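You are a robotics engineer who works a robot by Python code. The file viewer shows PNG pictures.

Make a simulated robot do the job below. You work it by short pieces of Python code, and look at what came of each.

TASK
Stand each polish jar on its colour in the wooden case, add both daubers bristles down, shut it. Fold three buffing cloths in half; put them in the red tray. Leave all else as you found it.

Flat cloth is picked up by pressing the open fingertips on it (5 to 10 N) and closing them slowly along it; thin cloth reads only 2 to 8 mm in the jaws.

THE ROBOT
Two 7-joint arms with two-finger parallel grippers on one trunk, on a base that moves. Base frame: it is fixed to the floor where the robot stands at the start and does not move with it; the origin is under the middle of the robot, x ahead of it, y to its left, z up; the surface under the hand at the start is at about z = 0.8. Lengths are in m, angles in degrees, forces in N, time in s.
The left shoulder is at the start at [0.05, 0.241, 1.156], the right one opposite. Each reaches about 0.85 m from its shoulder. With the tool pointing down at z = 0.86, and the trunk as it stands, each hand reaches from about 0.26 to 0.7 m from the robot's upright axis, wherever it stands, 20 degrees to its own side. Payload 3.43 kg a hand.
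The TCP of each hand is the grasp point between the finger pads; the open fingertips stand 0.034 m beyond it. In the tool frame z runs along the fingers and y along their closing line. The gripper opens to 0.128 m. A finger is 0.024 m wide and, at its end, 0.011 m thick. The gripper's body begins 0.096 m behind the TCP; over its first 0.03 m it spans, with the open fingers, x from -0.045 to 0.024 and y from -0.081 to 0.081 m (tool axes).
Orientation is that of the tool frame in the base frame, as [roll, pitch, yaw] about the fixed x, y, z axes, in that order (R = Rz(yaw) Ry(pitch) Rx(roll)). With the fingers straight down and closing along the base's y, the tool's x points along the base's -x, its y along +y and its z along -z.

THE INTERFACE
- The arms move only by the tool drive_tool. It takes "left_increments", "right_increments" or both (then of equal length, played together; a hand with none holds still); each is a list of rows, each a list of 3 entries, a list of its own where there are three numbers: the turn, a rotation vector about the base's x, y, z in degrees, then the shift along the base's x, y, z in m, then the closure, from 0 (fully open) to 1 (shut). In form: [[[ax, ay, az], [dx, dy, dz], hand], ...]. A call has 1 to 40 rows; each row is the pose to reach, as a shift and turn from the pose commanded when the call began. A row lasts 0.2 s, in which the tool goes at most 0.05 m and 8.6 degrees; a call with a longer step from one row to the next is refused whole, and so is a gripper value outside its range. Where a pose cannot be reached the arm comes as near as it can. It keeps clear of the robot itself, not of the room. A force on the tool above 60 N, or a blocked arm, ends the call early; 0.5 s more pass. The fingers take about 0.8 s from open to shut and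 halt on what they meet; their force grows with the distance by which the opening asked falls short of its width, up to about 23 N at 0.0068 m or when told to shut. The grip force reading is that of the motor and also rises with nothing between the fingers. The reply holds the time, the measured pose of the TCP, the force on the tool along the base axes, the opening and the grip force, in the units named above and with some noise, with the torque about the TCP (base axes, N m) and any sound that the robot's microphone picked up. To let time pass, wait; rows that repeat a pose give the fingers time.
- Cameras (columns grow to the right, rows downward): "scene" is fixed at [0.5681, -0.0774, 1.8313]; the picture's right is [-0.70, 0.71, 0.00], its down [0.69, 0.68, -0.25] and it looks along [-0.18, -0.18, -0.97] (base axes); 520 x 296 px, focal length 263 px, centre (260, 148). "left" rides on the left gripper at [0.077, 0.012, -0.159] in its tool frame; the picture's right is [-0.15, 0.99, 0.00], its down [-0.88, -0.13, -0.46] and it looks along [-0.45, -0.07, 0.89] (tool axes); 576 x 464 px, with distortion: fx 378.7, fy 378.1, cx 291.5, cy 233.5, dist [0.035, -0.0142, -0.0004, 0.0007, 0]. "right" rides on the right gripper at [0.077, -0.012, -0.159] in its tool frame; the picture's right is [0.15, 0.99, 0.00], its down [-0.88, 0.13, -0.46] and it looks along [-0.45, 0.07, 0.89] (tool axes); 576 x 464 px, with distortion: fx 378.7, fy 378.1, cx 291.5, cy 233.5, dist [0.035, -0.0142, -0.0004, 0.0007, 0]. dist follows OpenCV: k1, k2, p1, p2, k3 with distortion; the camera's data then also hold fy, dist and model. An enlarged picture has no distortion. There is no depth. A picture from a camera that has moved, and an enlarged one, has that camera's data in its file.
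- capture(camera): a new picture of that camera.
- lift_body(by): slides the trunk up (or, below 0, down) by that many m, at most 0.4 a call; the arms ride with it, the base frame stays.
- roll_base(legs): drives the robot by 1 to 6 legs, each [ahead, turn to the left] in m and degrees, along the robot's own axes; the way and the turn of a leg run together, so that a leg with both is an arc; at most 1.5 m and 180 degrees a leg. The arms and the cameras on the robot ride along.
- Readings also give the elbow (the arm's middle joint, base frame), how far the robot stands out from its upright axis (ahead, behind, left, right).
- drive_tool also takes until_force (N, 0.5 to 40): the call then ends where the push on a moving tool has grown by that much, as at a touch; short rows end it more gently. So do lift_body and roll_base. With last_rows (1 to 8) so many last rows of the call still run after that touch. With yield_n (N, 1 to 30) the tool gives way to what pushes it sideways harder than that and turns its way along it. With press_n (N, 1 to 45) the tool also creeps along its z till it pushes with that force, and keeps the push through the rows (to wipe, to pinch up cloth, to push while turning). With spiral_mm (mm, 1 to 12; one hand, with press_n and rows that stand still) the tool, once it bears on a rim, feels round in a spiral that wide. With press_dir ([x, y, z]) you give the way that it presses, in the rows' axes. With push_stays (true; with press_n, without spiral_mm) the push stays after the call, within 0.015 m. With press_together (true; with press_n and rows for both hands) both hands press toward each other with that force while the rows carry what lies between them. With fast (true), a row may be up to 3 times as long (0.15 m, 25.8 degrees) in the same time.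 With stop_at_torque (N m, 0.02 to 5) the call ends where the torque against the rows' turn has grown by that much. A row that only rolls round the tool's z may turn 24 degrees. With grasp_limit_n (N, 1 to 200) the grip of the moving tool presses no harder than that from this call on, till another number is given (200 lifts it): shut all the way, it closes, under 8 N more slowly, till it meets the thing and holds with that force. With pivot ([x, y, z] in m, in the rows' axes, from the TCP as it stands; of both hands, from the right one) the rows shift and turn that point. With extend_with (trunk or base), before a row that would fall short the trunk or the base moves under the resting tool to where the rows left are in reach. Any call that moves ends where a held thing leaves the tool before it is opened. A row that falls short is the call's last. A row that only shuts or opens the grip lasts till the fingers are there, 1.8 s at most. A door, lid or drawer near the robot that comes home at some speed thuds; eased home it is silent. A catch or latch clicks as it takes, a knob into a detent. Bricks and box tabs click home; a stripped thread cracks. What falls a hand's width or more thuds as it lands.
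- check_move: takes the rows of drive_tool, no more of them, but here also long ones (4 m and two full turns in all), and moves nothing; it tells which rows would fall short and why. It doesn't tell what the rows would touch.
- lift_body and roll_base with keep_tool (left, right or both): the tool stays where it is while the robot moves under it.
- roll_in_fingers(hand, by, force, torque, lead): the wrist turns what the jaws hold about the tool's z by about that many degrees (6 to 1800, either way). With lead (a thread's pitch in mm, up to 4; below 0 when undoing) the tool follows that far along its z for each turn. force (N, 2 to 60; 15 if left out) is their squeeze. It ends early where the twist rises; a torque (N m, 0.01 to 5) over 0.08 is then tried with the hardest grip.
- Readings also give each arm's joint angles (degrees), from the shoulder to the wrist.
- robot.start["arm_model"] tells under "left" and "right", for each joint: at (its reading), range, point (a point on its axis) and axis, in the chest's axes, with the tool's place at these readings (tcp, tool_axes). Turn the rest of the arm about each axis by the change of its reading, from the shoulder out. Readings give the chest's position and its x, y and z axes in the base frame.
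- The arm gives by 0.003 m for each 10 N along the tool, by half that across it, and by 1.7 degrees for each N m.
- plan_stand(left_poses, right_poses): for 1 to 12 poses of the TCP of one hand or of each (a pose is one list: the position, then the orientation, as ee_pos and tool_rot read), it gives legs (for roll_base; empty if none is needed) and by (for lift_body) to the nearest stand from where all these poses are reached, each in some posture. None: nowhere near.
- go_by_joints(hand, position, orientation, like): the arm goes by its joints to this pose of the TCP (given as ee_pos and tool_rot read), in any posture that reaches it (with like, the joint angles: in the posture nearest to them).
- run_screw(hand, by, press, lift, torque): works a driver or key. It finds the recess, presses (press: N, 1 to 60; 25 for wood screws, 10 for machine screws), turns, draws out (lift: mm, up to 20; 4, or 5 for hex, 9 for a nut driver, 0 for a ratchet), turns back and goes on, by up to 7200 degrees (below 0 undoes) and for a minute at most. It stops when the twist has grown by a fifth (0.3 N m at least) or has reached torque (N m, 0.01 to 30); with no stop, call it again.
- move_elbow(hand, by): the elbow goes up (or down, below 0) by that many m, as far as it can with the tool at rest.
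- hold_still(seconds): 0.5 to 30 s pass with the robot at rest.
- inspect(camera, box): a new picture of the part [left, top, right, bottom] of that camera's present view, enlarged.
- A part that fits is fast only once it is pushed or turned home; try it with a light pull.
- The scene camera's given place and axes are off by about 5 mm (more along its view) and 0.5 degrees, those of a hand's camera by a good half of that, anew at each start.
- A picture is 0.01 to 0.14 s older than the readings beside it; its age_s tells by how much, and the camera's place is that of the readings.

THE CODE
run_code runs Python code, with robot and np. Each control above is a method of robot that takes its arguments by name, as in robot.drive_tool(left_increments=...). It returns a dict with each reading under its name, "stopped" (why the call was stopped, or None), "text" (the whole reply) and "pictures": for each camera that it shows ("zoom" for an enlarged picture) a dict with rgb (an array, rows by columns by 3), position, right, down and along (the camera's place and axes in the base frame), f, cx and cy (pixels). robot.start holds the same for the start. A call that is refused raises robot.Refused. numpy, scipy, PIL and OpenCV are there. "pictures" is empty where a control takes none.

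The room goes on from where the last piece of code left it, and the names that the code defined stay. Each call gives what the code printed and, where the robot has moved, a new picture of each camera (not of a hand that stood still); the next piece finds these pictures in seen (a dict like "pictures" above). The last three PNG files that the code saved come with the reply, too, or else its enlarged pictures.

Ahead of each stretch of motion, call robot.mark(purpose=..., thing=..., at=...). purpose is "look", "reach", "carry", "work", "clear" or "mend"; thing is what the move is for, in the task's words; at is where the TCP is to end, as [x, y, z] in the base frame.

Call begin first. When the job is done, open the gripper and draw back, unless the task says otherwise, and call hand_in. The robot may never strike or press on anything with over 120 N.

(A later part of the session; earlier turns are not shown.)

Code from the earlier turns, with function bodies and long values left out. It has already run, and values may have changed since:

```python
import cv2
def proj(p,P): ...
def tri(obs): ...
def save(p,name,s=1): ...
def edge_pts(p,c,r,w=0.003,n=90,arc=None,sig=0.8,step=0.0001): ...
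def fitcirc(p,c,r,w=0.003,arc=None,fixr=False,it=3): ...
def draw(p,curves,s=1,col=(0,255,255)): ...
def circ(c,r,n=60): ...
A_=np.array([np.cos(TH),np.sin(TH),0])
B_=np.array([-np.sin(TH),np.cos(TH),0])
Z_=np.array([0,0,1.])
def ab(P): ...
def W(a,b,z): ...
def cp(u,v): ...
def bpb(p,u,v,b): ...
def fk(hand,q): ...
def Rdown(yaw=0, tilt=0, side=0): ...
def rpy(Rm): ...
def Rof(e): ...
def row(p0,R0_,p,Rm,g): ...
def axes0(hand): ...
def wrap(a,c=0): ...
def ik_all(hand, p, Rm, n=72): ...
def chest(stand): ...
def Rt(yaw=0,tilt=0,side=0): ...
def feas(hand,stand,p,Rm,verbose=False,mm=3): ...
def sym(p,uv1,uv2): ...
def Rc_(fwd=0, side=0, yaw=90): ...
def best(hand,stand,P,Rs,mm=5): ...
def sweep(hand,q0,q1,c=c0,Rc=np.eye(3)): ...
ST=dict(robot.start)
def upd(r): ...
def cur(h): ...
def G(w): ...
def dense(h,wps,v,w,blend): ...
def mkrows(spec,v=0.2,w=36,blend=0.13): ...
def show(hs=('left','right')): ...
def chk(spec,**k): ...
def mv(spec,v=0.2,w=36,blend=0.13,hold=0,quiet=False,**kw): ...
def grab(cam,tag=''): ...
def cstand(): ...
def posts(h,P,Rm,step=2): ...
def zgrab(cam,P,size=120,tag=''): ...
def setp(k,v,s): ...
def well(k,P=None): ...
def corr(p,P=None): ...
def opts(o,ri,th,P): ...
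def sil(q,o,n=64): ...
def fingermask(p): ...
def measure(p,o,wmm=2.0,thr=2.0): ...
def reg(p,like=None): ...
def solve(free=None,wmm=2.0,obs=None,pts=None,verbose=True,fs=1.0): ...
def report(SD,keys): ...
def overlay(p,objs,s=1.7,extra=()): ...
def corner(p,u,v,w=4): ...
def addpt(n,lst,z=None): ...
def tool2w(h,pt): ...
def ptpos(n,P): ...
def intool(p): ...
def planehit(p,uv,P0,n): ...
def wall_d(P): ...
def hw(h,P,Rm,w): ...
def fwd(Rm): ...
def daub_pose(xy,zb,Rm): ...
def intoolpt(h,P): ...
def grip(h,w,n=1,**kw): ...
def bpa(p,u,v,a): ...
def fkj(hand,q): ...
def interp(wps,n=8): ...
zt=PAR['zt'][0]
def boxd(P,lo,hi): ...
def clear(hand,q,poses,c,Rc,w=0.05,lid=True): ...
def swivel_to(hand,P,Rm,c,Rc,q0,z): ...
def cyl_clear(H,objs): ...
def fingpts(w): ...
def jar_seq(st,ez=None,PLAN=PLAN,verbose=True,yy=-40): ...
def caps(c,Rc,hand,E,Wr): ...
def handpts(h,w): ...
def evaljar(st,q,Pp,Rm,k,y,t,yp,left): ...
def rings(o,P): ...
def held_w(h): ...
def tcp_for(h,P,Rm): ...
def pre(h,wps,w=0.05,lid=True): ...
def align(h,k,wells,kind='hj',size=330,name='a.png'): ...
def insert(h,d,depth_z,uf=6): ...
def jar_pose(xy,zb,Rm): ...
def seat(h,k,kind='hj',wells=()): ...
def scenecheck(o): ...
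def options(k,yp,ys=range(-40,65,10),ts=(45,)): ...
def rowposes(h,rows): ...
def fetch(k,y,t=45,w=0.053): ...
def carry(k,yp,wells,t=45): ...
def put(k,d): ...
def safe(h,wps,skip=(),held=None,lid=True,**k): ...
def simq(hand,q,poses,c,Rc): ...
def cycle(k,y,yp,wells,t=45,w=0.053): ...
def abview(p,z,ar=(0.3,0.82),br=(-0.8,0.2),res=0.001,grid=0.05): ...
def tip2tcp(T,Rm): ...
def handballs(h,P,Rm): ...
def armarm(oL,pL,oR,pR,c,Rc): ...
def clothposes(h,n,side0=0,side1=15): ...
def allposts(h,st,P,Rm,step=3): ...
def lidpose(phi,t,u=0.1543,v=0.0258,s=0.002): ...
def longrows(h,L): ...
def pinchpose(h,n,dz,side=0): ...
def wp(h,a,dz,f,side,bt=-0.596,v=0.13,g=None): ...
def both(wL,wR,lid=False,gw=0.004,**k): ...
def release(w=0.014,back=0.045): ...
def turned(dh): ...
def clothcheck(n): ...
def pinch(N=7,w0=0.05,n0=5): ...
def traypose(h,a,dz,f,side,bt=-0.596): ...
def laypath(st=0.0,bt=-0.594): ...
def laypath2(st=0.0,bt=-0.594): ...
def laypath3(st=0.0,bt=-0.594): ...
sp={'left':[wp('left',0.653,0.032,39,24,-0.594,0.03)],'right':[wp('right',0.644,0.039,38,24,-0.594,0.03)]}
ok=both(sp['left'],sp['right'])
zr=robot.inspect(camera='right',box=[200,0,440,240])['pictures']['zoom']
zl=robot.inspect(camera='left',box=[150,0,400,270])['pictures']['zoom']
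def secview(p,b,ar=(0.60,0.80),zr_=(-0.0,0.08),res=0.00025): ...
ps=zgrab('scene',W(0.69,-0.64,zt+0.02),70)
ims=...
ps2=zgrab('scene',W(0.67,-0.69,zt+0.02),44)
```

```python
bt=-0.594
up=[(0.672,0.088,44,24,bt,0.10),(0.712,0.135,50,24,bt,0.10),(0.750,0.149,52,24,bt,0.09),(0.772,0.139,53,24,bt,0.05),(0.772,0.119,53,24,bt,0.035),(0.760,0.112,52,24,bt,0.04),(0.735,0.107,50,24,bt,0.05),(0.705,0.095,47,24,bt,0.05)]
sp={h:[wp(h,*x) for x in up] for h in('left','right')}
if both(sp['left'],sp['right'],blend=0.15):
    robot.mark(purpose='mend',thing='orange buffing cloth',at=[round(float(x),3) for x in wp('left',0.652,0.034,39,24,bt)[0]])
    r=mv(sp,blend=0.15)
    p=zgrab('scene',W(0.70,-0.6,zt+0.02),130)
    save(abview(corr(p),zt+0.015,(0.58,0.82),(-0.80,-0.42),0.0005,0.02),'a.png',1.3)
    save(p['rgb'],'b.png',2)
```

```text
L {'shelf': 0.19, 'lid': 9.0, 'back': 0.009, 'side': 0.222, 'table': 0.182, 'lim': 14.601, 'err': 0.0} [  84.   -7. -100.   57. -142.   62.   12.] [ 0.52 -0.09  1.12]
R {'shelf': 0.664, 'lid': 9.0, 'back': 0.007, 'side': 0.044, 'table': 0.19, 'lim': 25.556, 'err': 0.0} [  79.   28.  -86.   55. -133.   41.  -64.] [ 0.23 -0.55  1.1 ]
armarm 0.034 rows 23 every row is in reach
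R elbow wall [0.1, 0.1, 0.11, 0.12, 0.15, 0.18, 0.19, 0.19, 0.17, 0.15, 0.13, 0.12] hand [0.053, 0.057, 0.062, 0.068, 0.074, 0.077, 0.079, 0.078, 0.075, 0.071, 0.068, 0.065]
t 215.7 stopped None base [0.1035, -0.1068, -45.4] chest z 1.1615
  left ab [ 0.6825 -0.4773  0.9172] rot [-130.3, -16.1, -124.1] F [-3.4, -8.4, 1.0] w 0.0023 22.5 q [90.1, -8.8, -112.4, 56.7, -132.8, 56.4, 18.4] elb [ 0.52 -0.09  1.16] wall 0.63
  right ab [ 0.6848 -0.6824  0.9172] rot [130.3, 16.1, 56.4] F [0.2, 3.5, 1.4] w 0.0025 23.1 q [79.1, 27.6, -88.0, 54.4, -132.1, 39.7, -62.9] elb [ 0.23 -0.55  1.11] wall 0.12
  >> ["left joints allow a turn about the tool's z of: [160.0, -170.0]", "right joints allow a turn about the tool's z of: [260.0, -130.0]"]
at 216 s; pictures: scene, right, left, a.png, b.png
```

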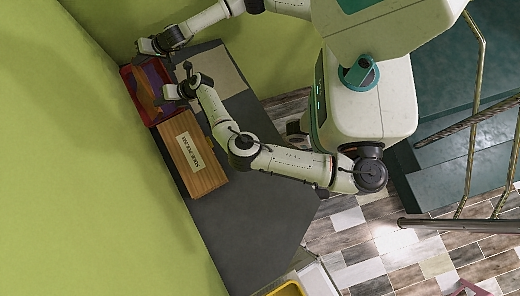

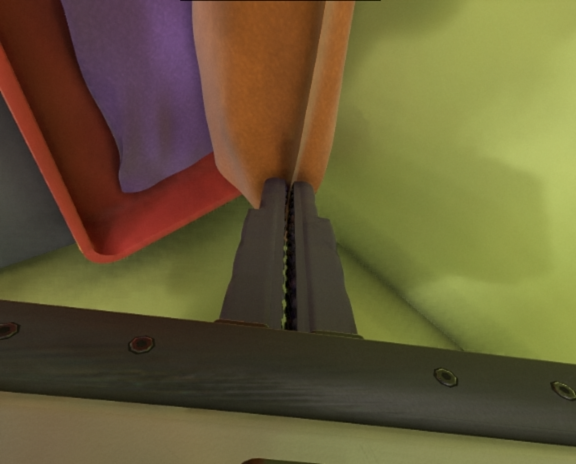

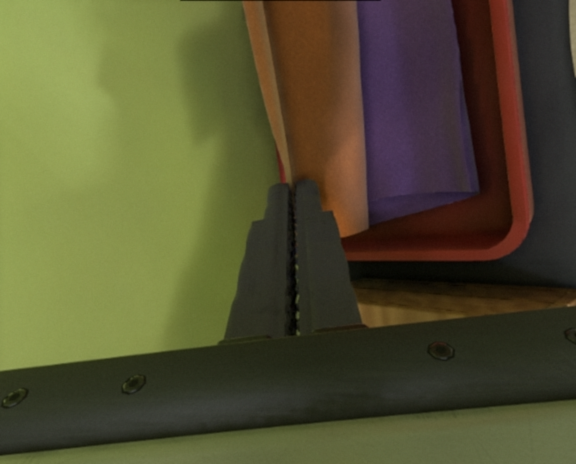

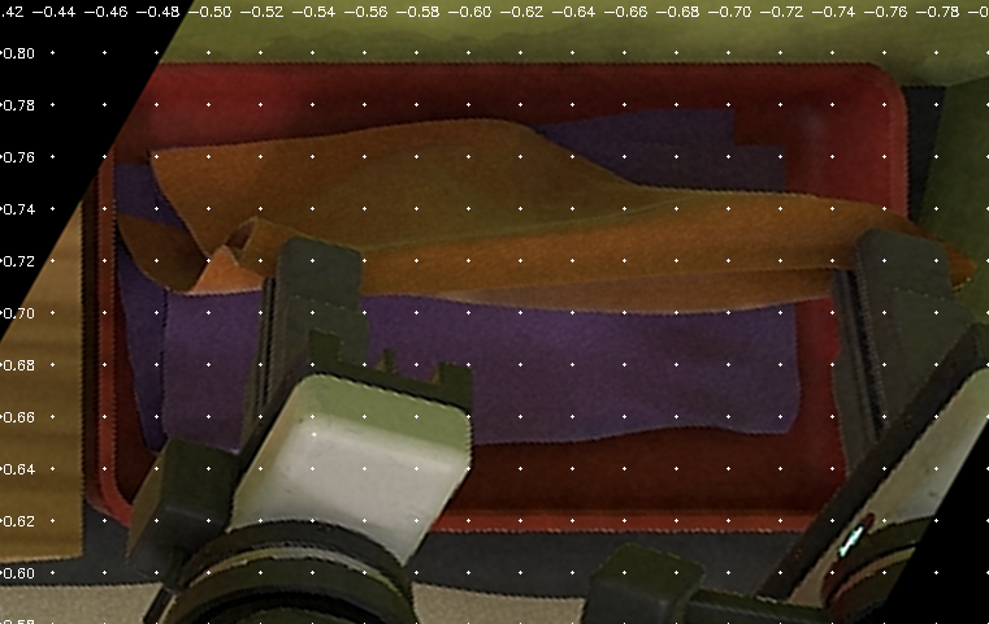

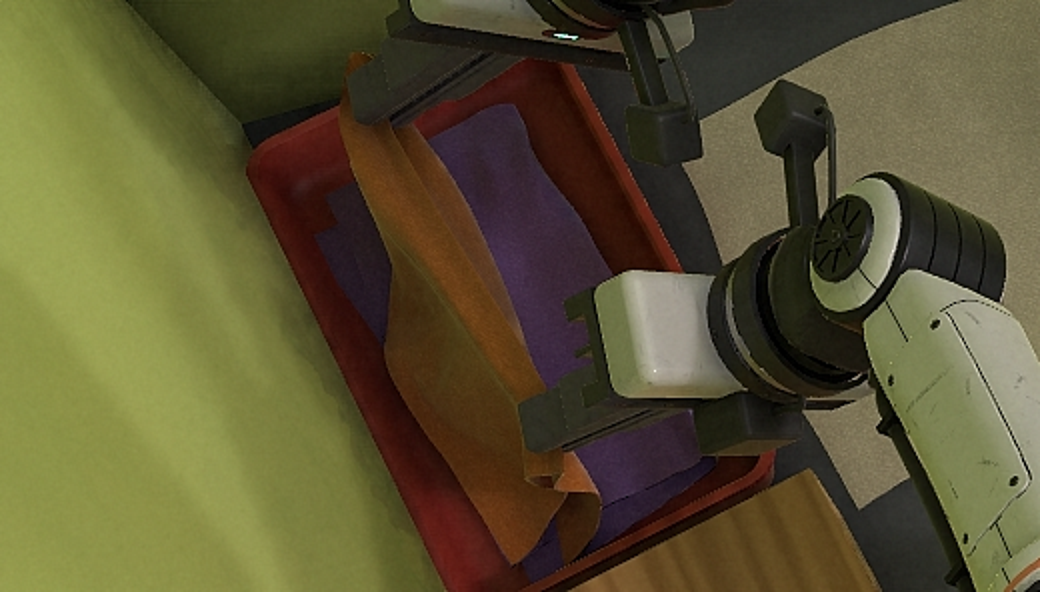

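```python
zr=robot.inspect(camera='right',box=[130,0,400,240])['pictures']['zoom'];zr['cam']='right'
ps=zgrab('scene',W(0.72,-0.66,zt+0.05),60)
save(np.vstack([secview(corr(zr),-0.66,zr_=(0,0.11)),secview(corr(ps),-0.66,zr_=(0,0.11))]),'a.png',1.1)
save(zr['rgb'],'b.png',1.8)
save(ps['rgb'],'c.png',2)
```

```text
at 216 s; pictures: a.png, b.png, c.png
```

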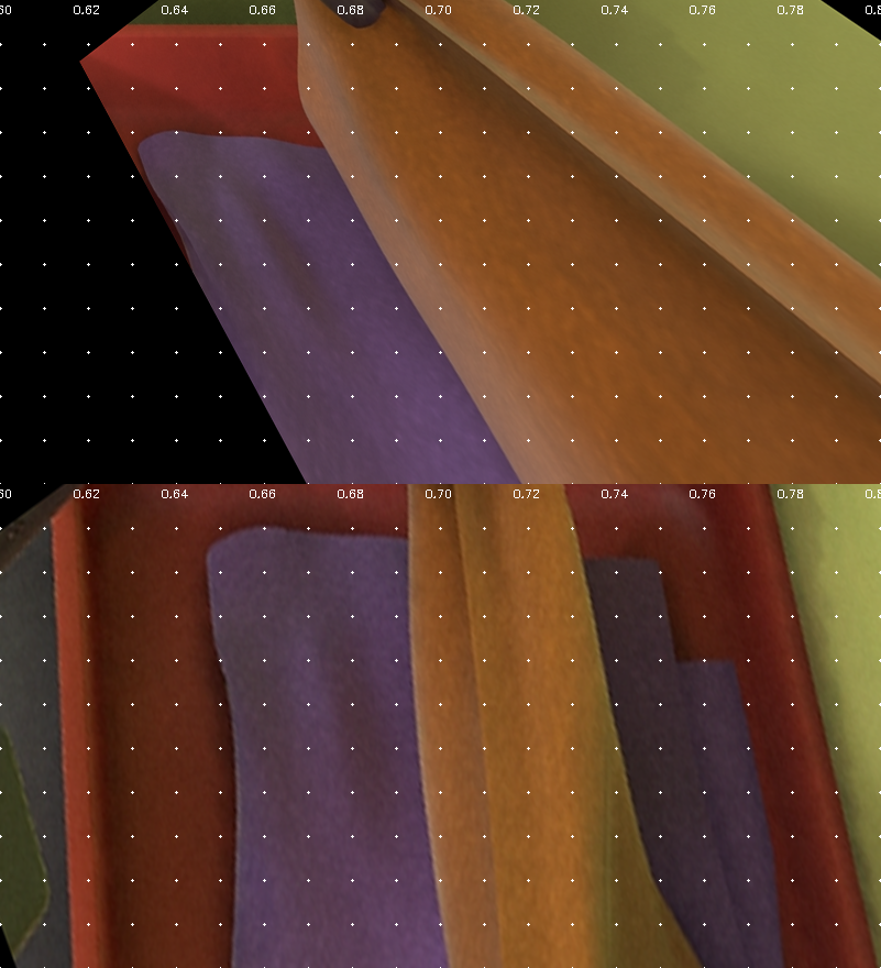

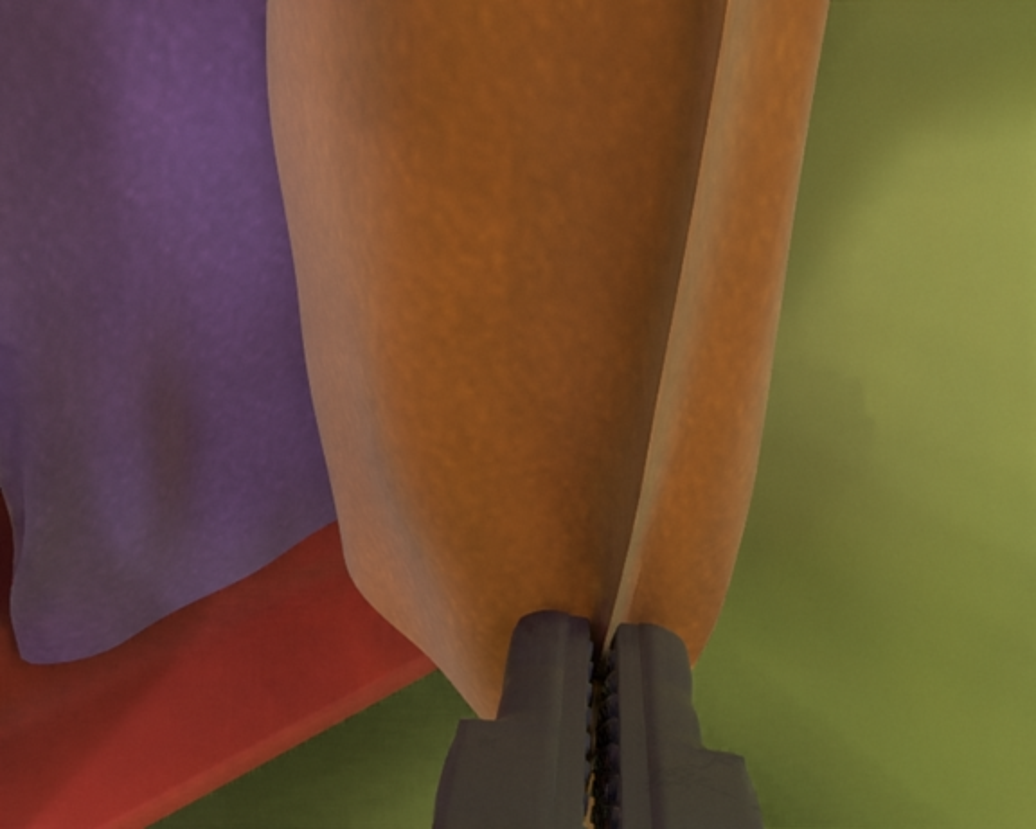

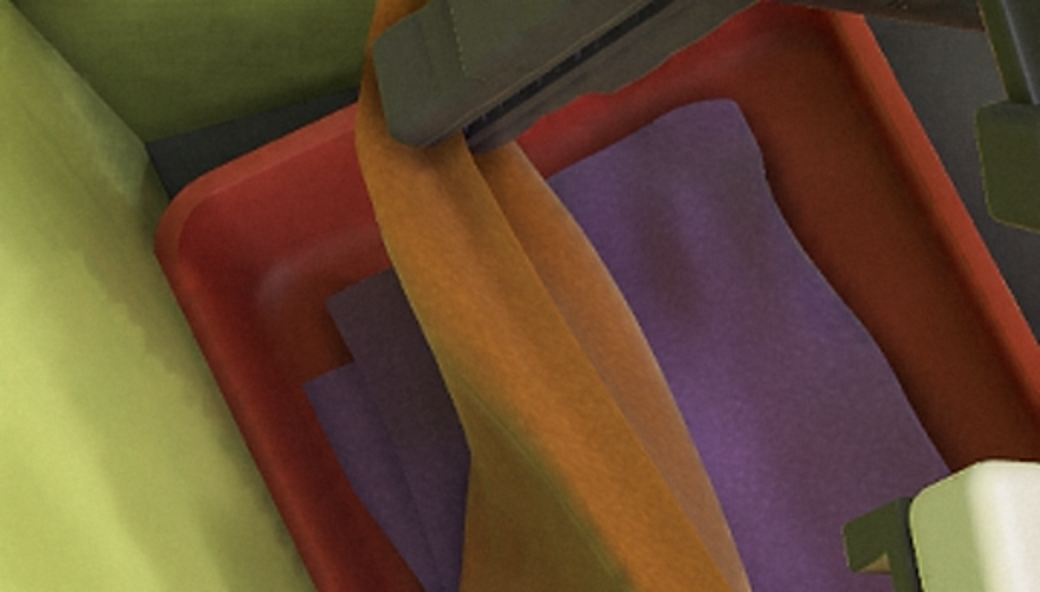

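```python
for sd in(8,12,16,20):
    print('--- side',sd)
    pathL=[(0.705,0.095,47,24,-0.596,0.05),(0.678,0.076,44,24,-0.596,0.05),(0.660,0.055,41,24,-0.596,0.05),(0.652,0.035,39,24,-0.596,0.04)]
    pathR=[(x[0],x[1],x[2],sd,-0.590,x[5]) for x in pathL]
    print(both([wp('left',*x) for x in pathL],[wp('right',*x) for x in pathR]))
```

```text
--- side 8
L {'shelf': 0.194, 'lid': 9.0, 'back': 0.075, 'side': 0.22, 'table': 0.179, 'lim': 14.641, 'err': 0.0} [  74.   -8.  -92.   57. -147.   64.   11.] [ 0.51 -0.09  1.08]
R {'shelf': 0.666, 'lid': 9.0, 'back': 0.073, 'side': 0.031, 'table': 0.195, 'lim': 37.414, 'err': 0.0} [  75.   33.  -83.   50.  -98.   41. -100.] [ 0.2  -0.57  1.09]
armarm 0.042 rows 13 every row is in reach
R elbow wall [0.12, 0.12, 0.11, 0.1, 0.1, 0.1, 0.1] hand [0.061, 0.038, 0.031, 0.028, 0.027, 0.025, 0.025]
True
--- side 12
L {'shelf': 0.194, 'lid': 9.0, 'back': 0.075, 'side': 0.22, 'table': 0.179, 'lim': 14.64, 'err': 0.0} [  74.   -8.  -92.   57. -147.   64.   11.] [ 0.51 -0.09  1.08]
R {'shelf': 0.666, 'lid': 9.0, 'back': 0.073, 'side': 0.04, 'table': 0.192, 'lim': 37.551, 'err': 0.0} [  76.   34.  -86.   54. -107.   40.  -89.] [ 0.2  -0.57  1.1 ]
armarm 0.042 rows 12 every row is in reach
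R elbow wall [0.12, 0.11, 0.11, 0.1, 0.1, 0.1] hand [0.061, 0.043, 0.039, 0.037, 0.035, 0.034]
True
--- side 16
L {'shelf': 0.194, 'lid': 9.0, 'back': 0.076, 'side': 0.22, 'table': 0.179, 'lim': 14.639, 'err': 0.0} [  74.   -8.  -92.   57. -147.   64.   11.] [ 0.51 -0.09  1.08]
R {'shelf': 0.666, 'lid': 9.0, 'back': 0.074, 'side': 0.042, 'table': 0.189, 'lim': 37.332, 'err': 0.0} [  76.   34.  -88.   58. -116.   41.  -79.] [ 0.2  -0.57  1.1 ]
armarm 0.041 rows 11 every row is in reach
R elbow wall [0.12, 0.11, 0.1, 0.1, 0.1, 0.1] hand [0.062, 0.05, 0.047, 0.045, 0.044, 0.043]
True
--- side 20
L {'shelf': 0.194, 'lid': 9.0, 'back': 0.076, 'side': 0.22, 'table': 0.179, 'lim': 14.641, 'err': 0.0} [  74.   -8.  -92.   57. -147.   64.   11.] [ 0.51 -0.09  1.08]
R {'shelf': 0.666, 'lid': 9.0, 'back': 0.074, 'side': 0.044, 'table': 0.184, 'lim': 35.483, 'err': 0.0} [  76.   34.  -90.   60. -125.   42.  -70.] [ 0.2  -0.57  1.1 ]
armarm 0.038 rows 11 every row is in reach
R elbow wall [0.12, 0.11, 0.1, 0.1, 0.1, 0.1] hand [0.064, 0.059, 0.056, 0.054, 0.053, 0.053]
True
at 216 s; pictures: scene
```

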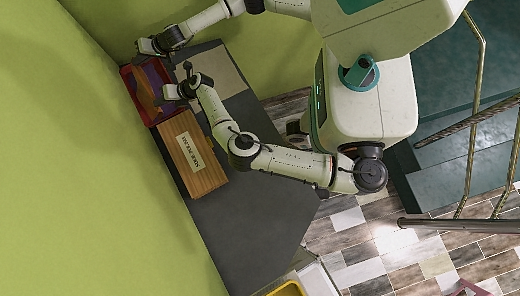

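```python
sp={'left':[wp('left',0.705,0.095,47,24,-0.596,0.05)],'right':[wp('right',0.705,0.095,47,8,-0.589,0.05)]}
r=mv(sp,w=22)
p=zgrab('scene',W(0.70,-0.6,zt+0.02),130)
save(abview(corr(p),zt+0.015,(0.58,0.82),(-0.80,-0.42),0.0005,0.02),'a.png',1.3)
save(p['rgb'],'b.png',2)
```

```text
t 217.4 stopped None base [0.1035, -0.1068, -45.4] chest z 1.1615
  left ab [ 0.6819 -0.4789  0.9179] rot [-130.8, -15.9, -123.4] F [-2.6, -1.9, 0.2] w 0.0023 22.1 q [90.1, -9.5, -112.0, 55.4, -131.7, 56.8, 17.5] elb [ 0.52 -0.1   1.15] wall 0.63
  right ab [ 0.6815 -0.6885  0.9203] rot [132.8, 5.6, 68.3] F [-0.8, -0.1, -0.6] w 0.0025 23.1 q [77.7, 28.0, -78.2, 42.5, -96.4, 38.7, -104.9] elb [ 0.23 -0.55  1.1 ] wall 0.12
  >> ["left joints allow a turn about the tool's z of: [160.0, -170.0]", "right joints allow a turn about the tool's z of: [280.0, -60.0]"]
at 217 s; pictures: scene, right, a.png, b.png
```

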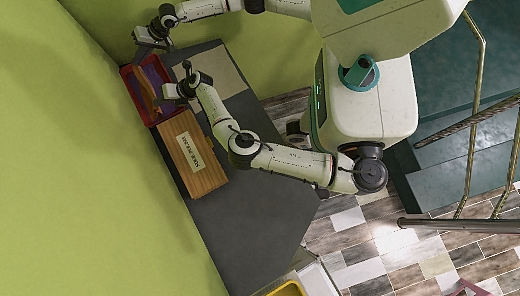

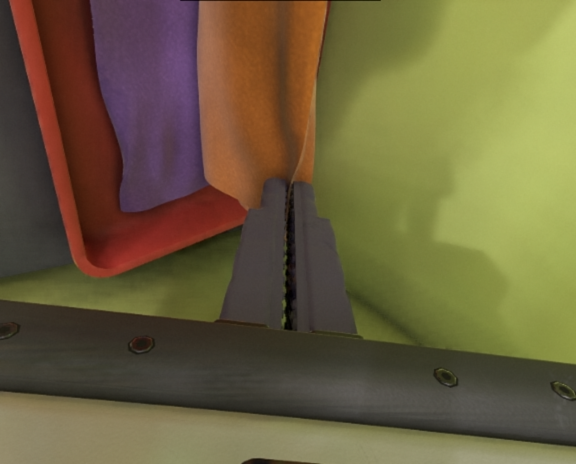

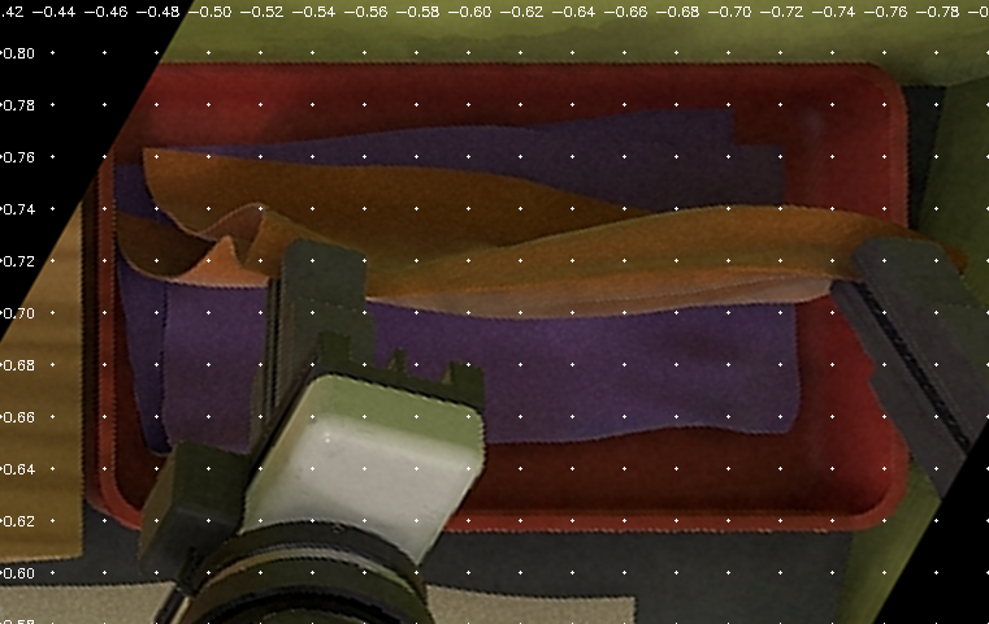

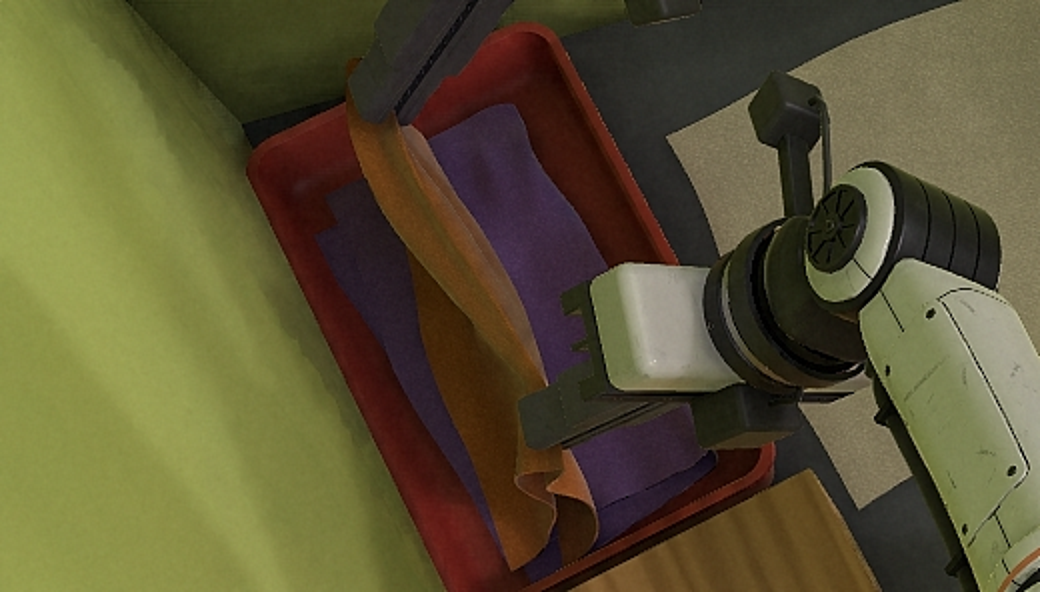

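```python
c,Rc=cstand()
for a,dz in((0.69,0.08),(0.675,0.06),(0.665,0.04)):
  for f in(10,18,26,34):
    out=[]
    for h,sd,b_ in(('left',24,-0.595),('right',12,-0.591),('right',20,-0.591)):
        P,Rm=traypose(h,a,dz,f,sd,b_)
        rows=mkrows({h:[(P,Rm,None,0.1)]})
        t=robot.check_move(**rows)['text']
        poses=[(x,y) for x,y,_ in rowposes(h,rows[h+'_increments'])]
        o,m=clear(h,ST[h+'_joint angles'],poses,c,Rc,0.004,False)
        out.append('%s%d:%s err%.3f side%.3f'%(h[0],sd,'ok' if 'short' not in t else 'SHORT',m['err'],m['side']))
    print(a,dz,f,out)
```

```text
0.69 0.08 10 ['l24:ok err0.002 side0.228', 'r12:SHORT err0.067 side0.040', 'r20:SHORT err0.053 side0.041']
0.69 0.08 18 ['l24:ok err0.000 side0.228', 'r12:SHORT err0.038 side0.040', 'r20:SHORT err0.024 side0.042']
0.69 0.08 26 ['l24:ok err0.000 side0.228', 'r12:SHORT err0.011 side0.040', 'r20:ok err0.000 side0.042']
0.69 0.08 34 ['l24:ok err0.000 side0.227', 'r12:ok err0.000 side0.040', 'r20:ok err0.000 side0.043']
0.675 0.06 10 ['l24:ok err0.000 side0.228', 'r12:SHORT err0.055 side0.040', 'r20:SHORT err0.041 side0.041']
0.675 0.06 18 ['l24:ok err0.000 side0.227', 'r12:SHORT err0.027 side0.040', 'r20:SHORT err0.013 side0.041']
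0.675 0.06 26 ['l24:ok err0.000 side0.227', 'r12:ok err0.000 side0.040', 'r20:ok err0.000 side0.042']
0.675 0.06 34 ['l24:ok err0.000 side0.227', 'r12:ok err0.000 side0.040', 'r20:ok err0.000 side0.043']
0.665 0.04 10 ['l24:ok err0.000 side0.227', 'r12:SHORT err0.049 side0.040', 'r20:SHORT err0.035 side0.041']
0.665 0.04 18 ['l24:ok err0.000 side0.227', 'r12:SHORT err0.020 side0.040', 'r20:SHORT err0.007 side0.041']
0.665 0.04 26 ['l24:ok err0.000 side0.227', 'r12:ok err0.000 side0.040', 'r20:ok err0.000 side0.042']
0.665 0.04 34 ['l24:ok err0.000 side0.226', 'r12:ok err0.000 side0.039', 'r20:ok err0.000 side0.041']
at 217 s; pictures: scene
```

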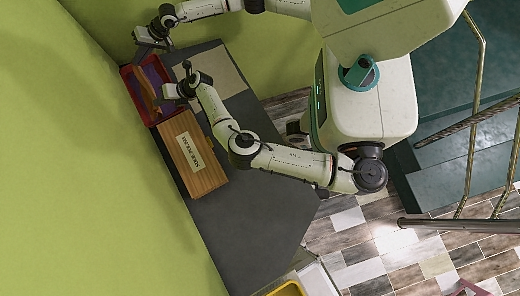

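```python
zr=robot.inspect(camera='right',box=[130,0,400,240])['pictures']['zoom'];zr['cam']='right'
zl=robot.inspect(camera='left',box=[180,0,450,270])['pictures']['zoom'];zl['cam']='left'
ps=zgrab('scene',W(0.72,-0.66,zt+0.05),60)
save(np.vstack([secview(corr(zr),-0.67,zr_=(0,0.11)),secview(corr(ps),-0.67,zr_=(0,0.11))]),'a.png',1.1)
save(np.hstack([zr['rgb'],zl['rgb']]),'b.png',1.1)
save(ps['rgb'],'c.png',2)
```

```text
at 217 s; pictures: a.png, b.png, c.png
```

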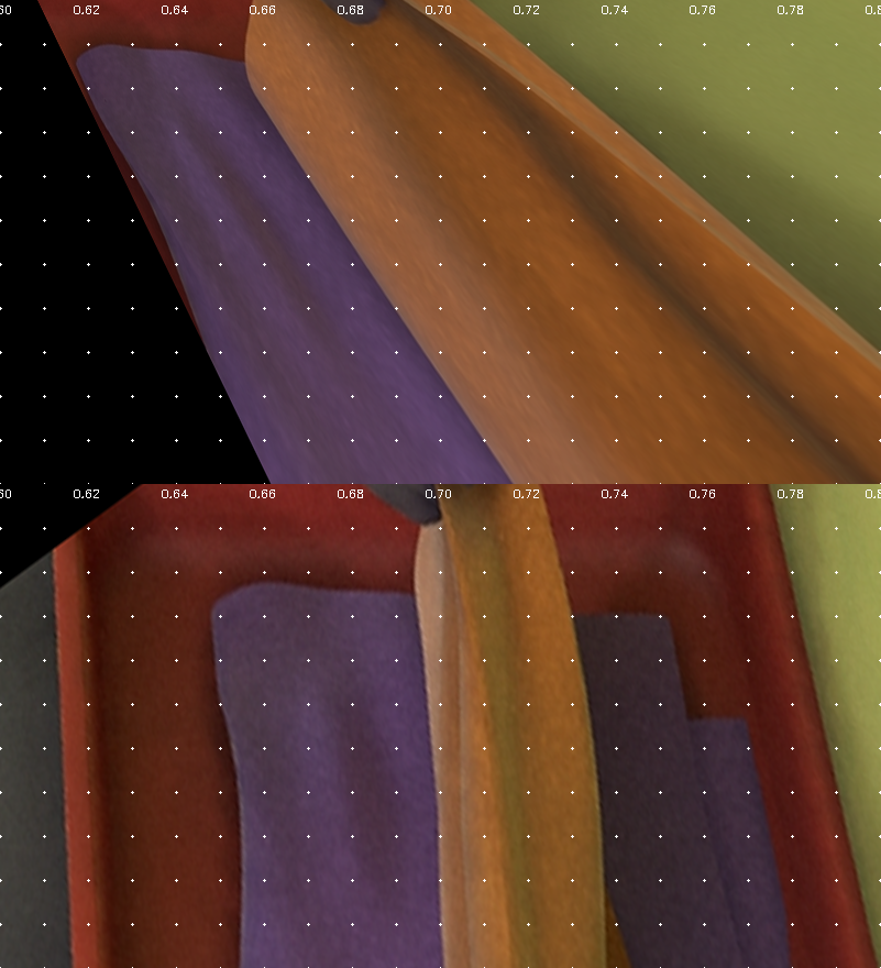

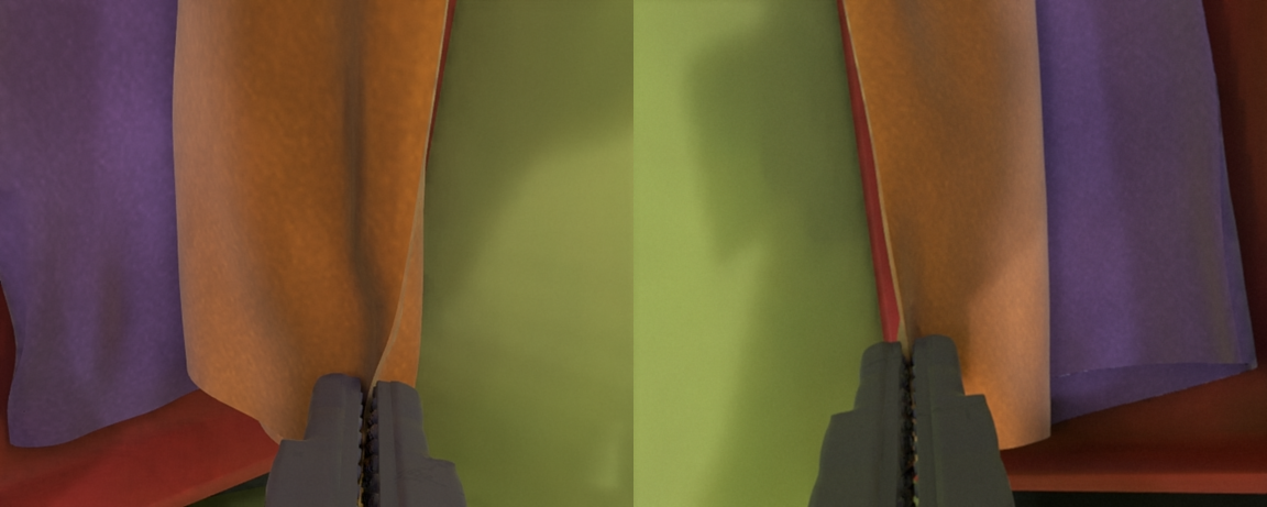

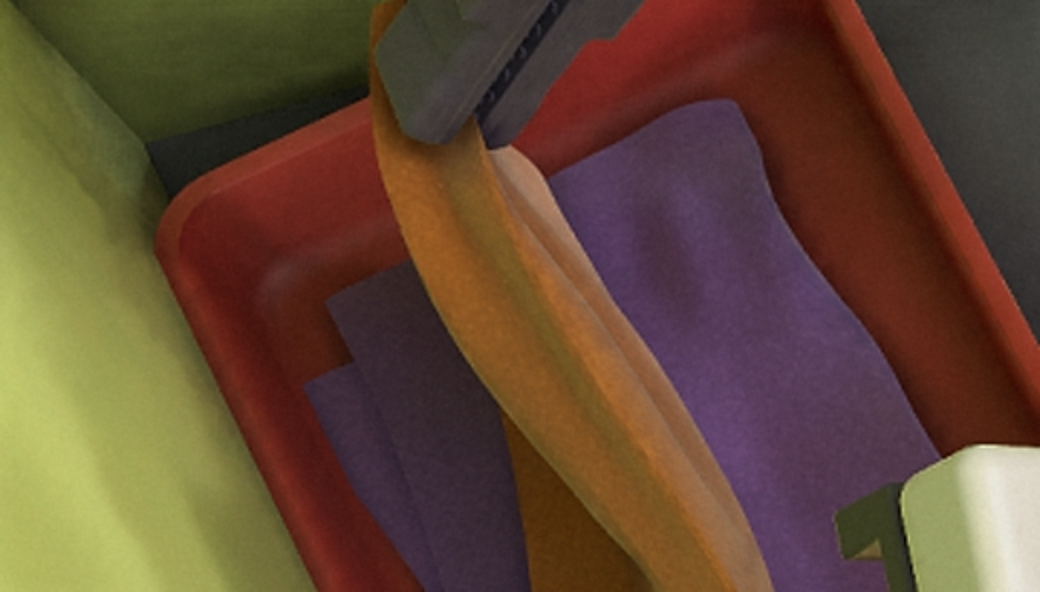

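```python
pL=[(0.693,0.07,40,22,-0.596,0.04),(0.678,0.048,38,22,-0.596,0.04),(0.664,0.030,40,22,-0.596,0.035)]
pR=[(0.695,0.07,37,11,-0.591,0.04),(0.681,0.048,35,11,-0.591,0.04),(0.667,0.030,39,11,-0.591,0.035)]
sp={'left':[wp('left',*x) for x in pL],'right':[wp('right',*x) for x in pR]}
if both(sp['left'],sp['right'],blend=0.2):
    r=mv(sp,blend=0.2)
    p=zgrab('scene',W(0.70,-0.6,zt+0.02),130)
    save(abview(corr(p),zt+0.018,(0.58,0.82),(-0.80,-0.42),0.0005,0.02),'a.png',1.3)
    save(p['rgb'],'b.png',2)
```

```text
L {'shelf': 0.194, 'lid': 9.0, 'back': 0.077, 'side': 0.215, 'table': 0.174, 'lim': 12.372, 'err': 0.0} [  73.  -11.  -90.   52. -149.   64.    9.] [ 0.5  -0.1   1.07]
R {'shelf': 0.666, 'lid': 9.0, 'back': 0.077, 'side': 0.04, 'table': 0.188, 'lim': 32.166, 'err': 0.0} [  75.   30.  -84.   47. -103.   40.  -96.] [ 0.22 -0.56  1.09]
armarm 0.047 rows 13 every row is in reach
R elbow wall [0.12, 0.13, 0.15, 0.14, 0.13, 0.12, 0.12] hand [0.034, 0.037, 0.039, 0.039, 0.037, 0.035, 0.034]
t 220.2 stopped None base [0.1035, -0.1068, -45.4] chest z 1.1615
  left ab [ 0.6435 -0.4803  0.8559] rot [-137.6, -16.5, -120.5] F [-2.2, -0.9, 0.0] w 0.0023 22.9 q [84.0, -12.7, -112.1, 52.2, -130.1, 56.5, 18.9] elb [ 0.5  -0.11  1.12] wall 0.61
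  right ab [ 0.6482 -0.6872  0.8575] rot [140.7, 8.4, 67.2] F [0.8, -1.1, -0.4] w 0.0025 23.3 q [75.2, 29.4, -84.0, 46.1, -102.9, 40.3, -96.3] elb [ 0.22 -0.56  1.09] wall 0.12
  >> ["left joints allow a turn about the tool's z of: [120.0, -170.0]", "right joints allow a turn about the tool's z of: [280.0, -70.0]"]
at 220 s; pictures: scene, right, left, a.png, b.png
```

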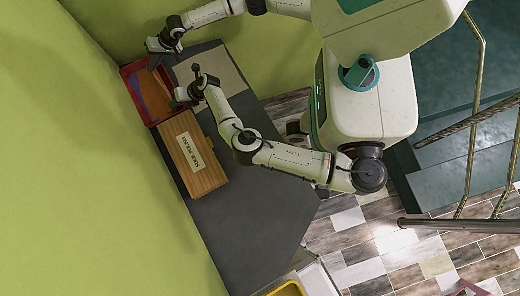

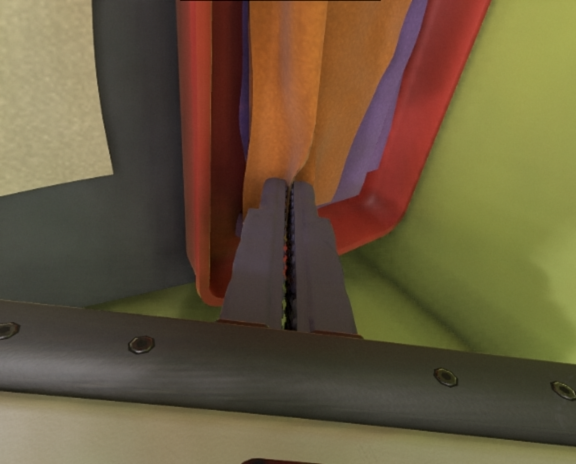

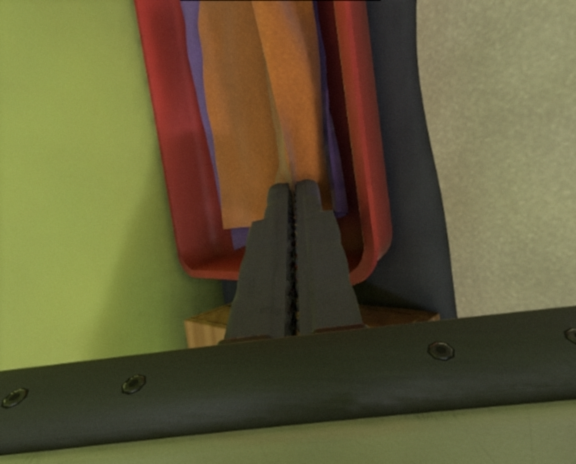

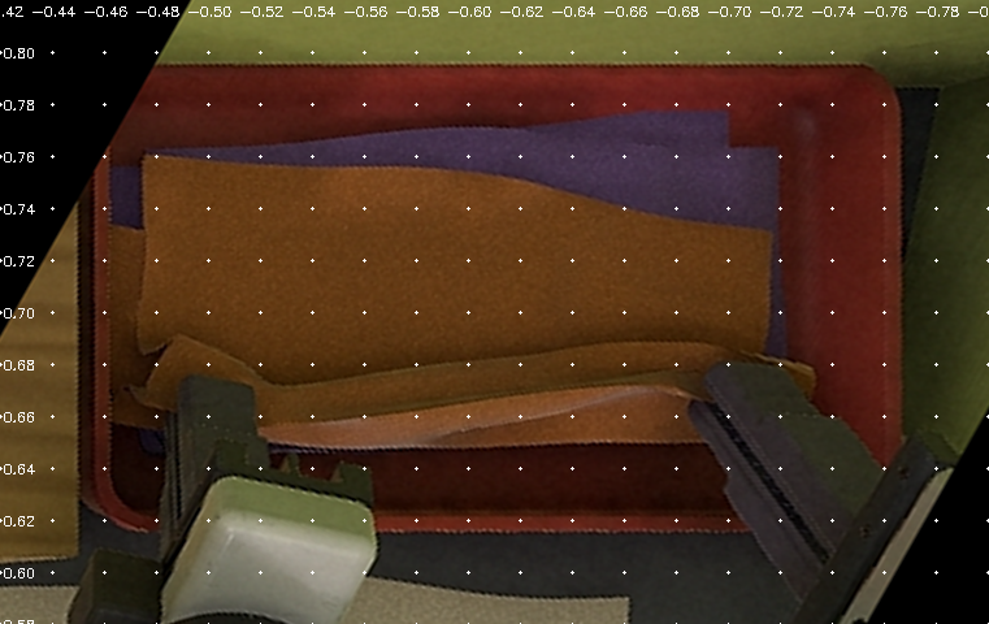

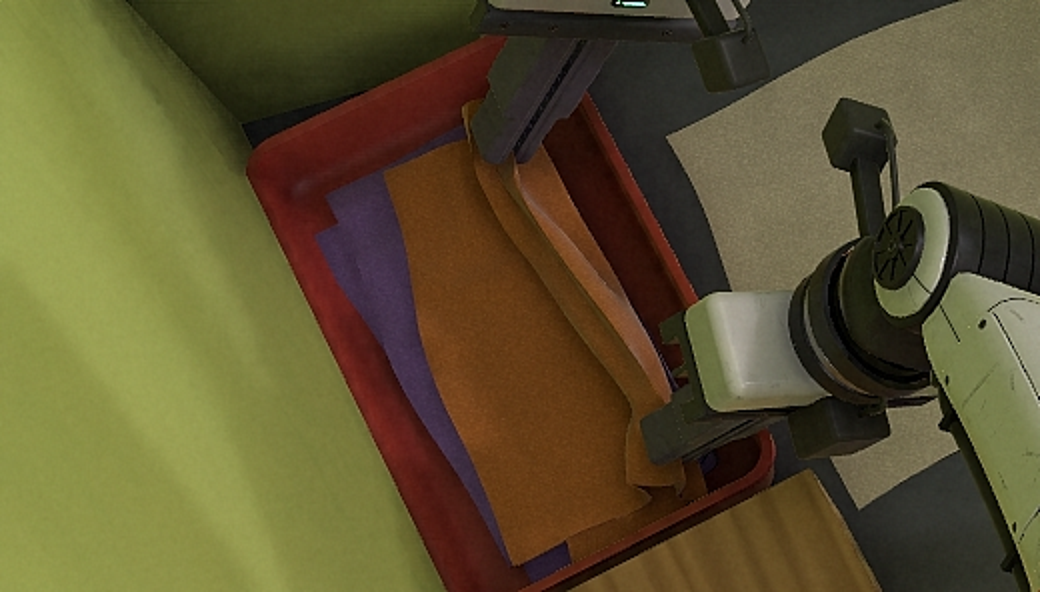

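```python
def lay4(sd,bt,st=0.003,da=0.0):
    return [(0.766+da,0.118+st,53,sd,bt,0.04),(0.745+da,0.105+st,51,sd,bt,0.05),(0.712+da,0.084+st,47,sd,bt,0.05),(0.682+da,0.059+st,43,sd,bt,0.05),(0.663+da,0.040+st,41,sd,bt,0.04)]
def up4(sd,bt): return [(0.69,0.09,44,sd,bt,0.10),(0.72,0.138,50,sd,bt,0.10),(0.752,0.152,53,sd,bt,0.09),(0.772,0.143,54,sd,bt,0.05)]
for sl,sr in((4,4),(8,8),(12,8),(0,6)):
    print('---',sl,sr)
    print(both([wp('left',*x) for x in up4(sl,-0.595)+lay4(sl,-0.595)],[wp('right',*x) for x in up4(sr,-0.593)+lay4(sr,-0.593)],blend=0.2))
save(abview(corr(dict(robot.start['pictures']['scene'],cam='scene')),zt,(0.3,0.82),(-0.8,0.2),0.001,0.05),'a.png',1)
```

```text
--- 4 4
L {'shelf': 0.203, 'lid': 9.0, 'back': 0.016, 'side': 0.143, 'table': 0.18, 'lim': 0.0, 'err': 0.171} [  73.  -23.  -77.   23. -156.   83.    3.] [ 0.45 -0.14  1.09]
R {'shelf': 0.662, 'lid': 9.0, 'back': 0.014, 'side': 0.012, 'table': 0.193, 'lim': 5.559, 'err': 0.017} [  71.   30.  -69.   42.  -97.   46. -114.] [ 0.21 -0.56  1.08]
armarm 0.001 rows 29 left hand would fall short: row 3, 4, 5, 6, 7, 8, 9, 10, 11, 12, 13, 14, 15, 16, 17, 18, 19, 20, 21, 22, 23, 24, 25, 26, 27, 28, 29 (row 3: the arm would meet the robot's body; short by 0.016 m and 4.0 degrees; no clear posture reaches the last pose from here; it does with the base 0.2 m ahead and 0.0 to the left and the trunk moved by -0.15; it does with the tool turned by [-22.0, 6.0, -20.0] deg
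R elbow wall [0.12, 0.12, 0.12, 0.14, 0.19, 0.2, 0.2, 0.2, 0.19, 0.17, 0.15, 0.13, 0.13, 0.12, 0.12] hand [0.032, 0.026, 0.013, 0.012, 0.016, 0.019, 0.02, 0.019, 0.017, 0.014, 0.012, 0.01, 0.009, 0.007, 0.007]
False
--- 8 8
L {'shelf': 0.202, 'lid': 9.0, 'back': 0.015, 'side': 0.158, 'table': 0.179, 'lim': 0.0, 'err': 0.104} [  73.  -23.  -79.   26. -156.   77.    1.] [ 0.45 -0.14  1.08]
R {'shelf': 0.661, 'lid': 9.0, 'back': 0.013, 'side': 0.03, 'table': 0.193, 'lim': 5.511, 'err': 0.008} [  72.   32.  -74.   48. -103.   43. -103.] [ 0.21 -0.56  1.08]
armarm 0.005 rows 29 left hand would fall short: row 3, 4, 5, 6, 7, 8, 9, 10, 11, 12, 13, 14, 15, 16, 17, 18, 19, 20, 21, 22, 23, 24, 25, 26, 27, 28, 29 (row 3: the arm would meet the robot's body; short by 0.009 m and 2.0 degrees; no clear posture reaches the last pose from here; it does with the base 0.1 m ahead and 0.0 to the left; it does with the tool turned by [-11.0, 3.0, -10.0] degrees about the base axes; wit
R elbow wall [0.12, 0.12, 0.12, 0.13, 0.16, 0.2, 0.2, 0.2, 0.17, 0.15, 0.14, 0.12, 0.12, 0.11, 0.11] hand [0.033, 0.031, 0.03, 0.031, 0.035, 0.038, 0.038, 0.037, 0.035, 0.033, 0.031, 0.029, 0.026, 0.025, 0.024]
False
--- 12 8
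L {'shelf': 0.201, 'lid': 9.0, 'back': 0.014, 'side': 0.174, 'table': 0.179, 'lim': 0.0, 'err': 0.075} [  75.  -23.  -90.   33. -144.   70.    3.] [ 0.45 -0.14  1.09]
R {'shelf': 0.659, 'lid': 9.0, 'back': 0.013, 'side': 0.015, 'table': 0.191, 'lim': 0.0, 'err': 0.036} [  78.   10.  -61.    2.  -92.   43. -138.] [ 0.3  -0.49  1.11]
armarm 0.02 rows 29 left hand would fall short: row 4, 5, 6, 7, 8, 9, 10, 11, 12, 13, 14, 15, 16, 17, 18, 19, 20, 21, 22, 23, 24, 25, 26, 27, 28, 29 (row 4: the arm would meet the robot's body; short by 0.017 m and 2.0 degrees; no clear posture reaches the last pose from here; it does with the base 0.1 m ahead and 0.0 to the left; it does with the tool turned by [-12.0, -7.0, -5.0] degrees about the base axes; with e
R elbow wall [0.12, 0.12, 0.12, 0.13, 0.16, 0.2, 0.2, 0.2, 0.2, 0.2, 0.2, 0.21, 0.2, 0.2, 0.2] hand [0.033, 0.031, 0.03, 0.031, 0.035, 0.038, 0.038, 0.037, 0.035, 0.033, 0.031, 0.029, 0.026, 0.025, 0.024]
False
--- 0 6
L {'shelf': 0.204, 'lid': 9.0, 'back': 0.017, 'side': 0.129, 'table': 0.18, 'lim': 0.0, 'err': 0.155} [  74.  -23.  -77.   20. -157.   88.    4.] [ 0.45 -0.14  1.09]
R {'shelf': 0.661, 'lid': 9.0, 'back': 0.014, 'side': 0.021, 'table': 0.193, 'lim': 5.859, 'err': 0.012} [  71.   31.  -69.   45. -101.   45. -109.] [ 0.21 -0.56  1.08]
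armarm -0.02 rows 29 left hand would fall short: row 2, 3, 4, 5, 6, 7, 8, 9, 10, 11, 12, 13, 14, 15, 16, 17, 18, 19, 20, 21, 22, 23, 24, 25, 26, 27, 28, 29 (row 2: the arm would meet the robot's body; short by 0.003 m and 1.0 degrees; no clear posture reaches the last pose from here; it does with the tool turned by [-22.0, 6.0, -20.0] degrees about the base axes; with extend_with the robot looks for a place from which
R elbow wall [0.12, 0.12, 0.12, 0.13, 0.16, 0.2, 0.2, 0.2, 0.19, 0.16, 0.14, 0.13, 0.12, 0.12, 0.11] hand [0.033, 0.028, 0.021, 0.022, 0.025, 0.028, 0.029, 0.028, 0.026, 0.024, 0.021, 0.02, 0.018, 0.017, 0.016]
False
at 220 s; pictures: scene, a.png
```

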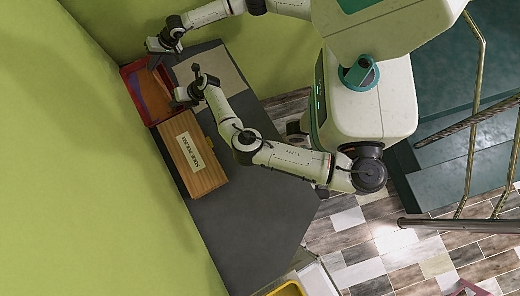

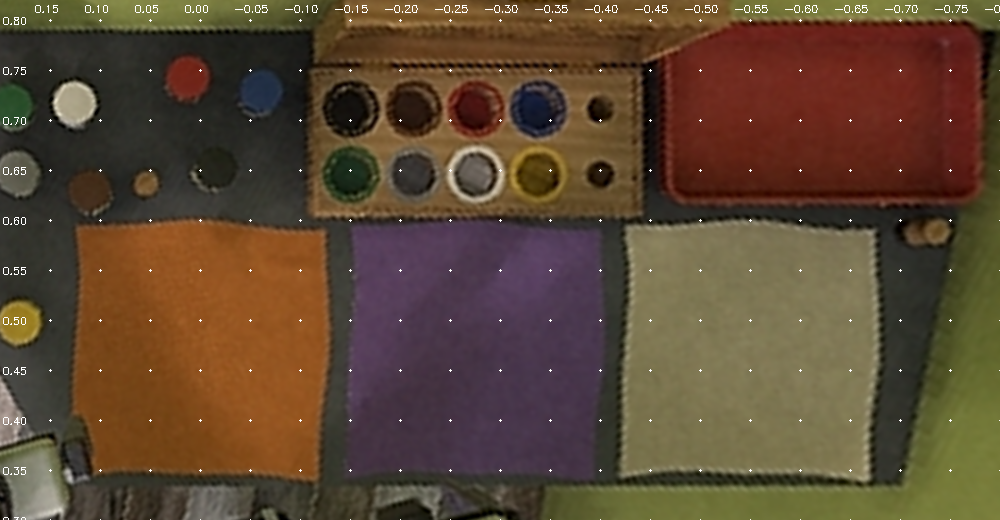

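```python
def lay4(sd,bt,st=0.003,da=0.0):
    return [(0.767+da,0.117+st,54,sd,bt,0.04),(0.747+da,0.103+st,52,sd,bt,0.05),(0.713+da,0.081+st,47,sd,bt,0.05),(0.684+da,0.056+st,43,sd,bt,0.05)]
def up4(sd,bt): return [(0.69,0.09,45,sd,bt,0.10),(0.72,0.138,51,sd,bt,0.10),(0.752,0.150,54,sd,bt,0.09),(0.772,0.140,55,sd,bt,0.05)]
for sl,sr in((22,12),(23,14)):
    print('---',sl,sr)
    print(both([wp('left',*x) for x in up4(sl,-0.596)+lay4(sl,-0.596)],[wp('right',*x) for x in up4(sr,-0.591)+lay4(sr,-0.591)],blend=0.2))
```

```text
--- 22 12
L {'shelf': 0.195, 'lid': 9.0, 'back': 0.013, 'side': 0.216, 'table': 0.178, 'lim': 12.474, 'err': 0.0} [  75.  -10.  -90.   52. -149.   65.    7.] [ 0.51 -0.09  1.08]
R {'shelf': 0.664, 'lid': 9.0, 'back': 0.012, 'side': 0.04, 'table': 0.192, 'lim': 16.078, 'err': 0.0} [  77.   30.  -84.   48. -105.   38.  -93.] [ 0.22 -0.56  1.1 ]
armarm 0.044 rows 25 every row is in reach
R elbow wall [0.12, 0.11, 0.11, 0.12, 0.15, 0.18, 0.19, 0.17, 0.15, 0.14, 0.13, 0.12, 0.11] hand [0.034, 0.037, 0.04, 0.044, 0.049, 0.052, 0.052, 0.051, 0.048, 0.045, 0.042, 0.04, 0.038]
True
--- 23 14
L {'shelf': 0.193, 'lid': 9.0, 'back': 0.013, 'side': 0.216, 'table': 0.178, 'lim': 12.575, 'err': 0.0} [  75.   -9.  -91.   54. -149.   64.    8.] [ 0.51 -0.09  1.08]
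R {'shelf': 0.666, 'lid': 9.0, 'back': 0.012, 'side': 0.041, 'table': 0.192, 'lim': 21.477, 'err': 0.0} [  77.   30.  -86.   50. -110.   38.  -87.] [ 0.22 -0.56  1.1 ]
armarm 0.044 rows 25 every row is in reach
R elbow wall [0.12, 0.11, 0.11, 0.12, 0.14, 0.17, 0.18, 0.17, 0.15, 0.14, 0.12, 0.12, 0.11] hand [0.035, 0.039, 0.044, 0.048, 0.053, 0.057, 0.057, 0.055, 0.052, 0.049, 0.047, 0.044, 0.043]
True
at 220 s; pictures: scene
```

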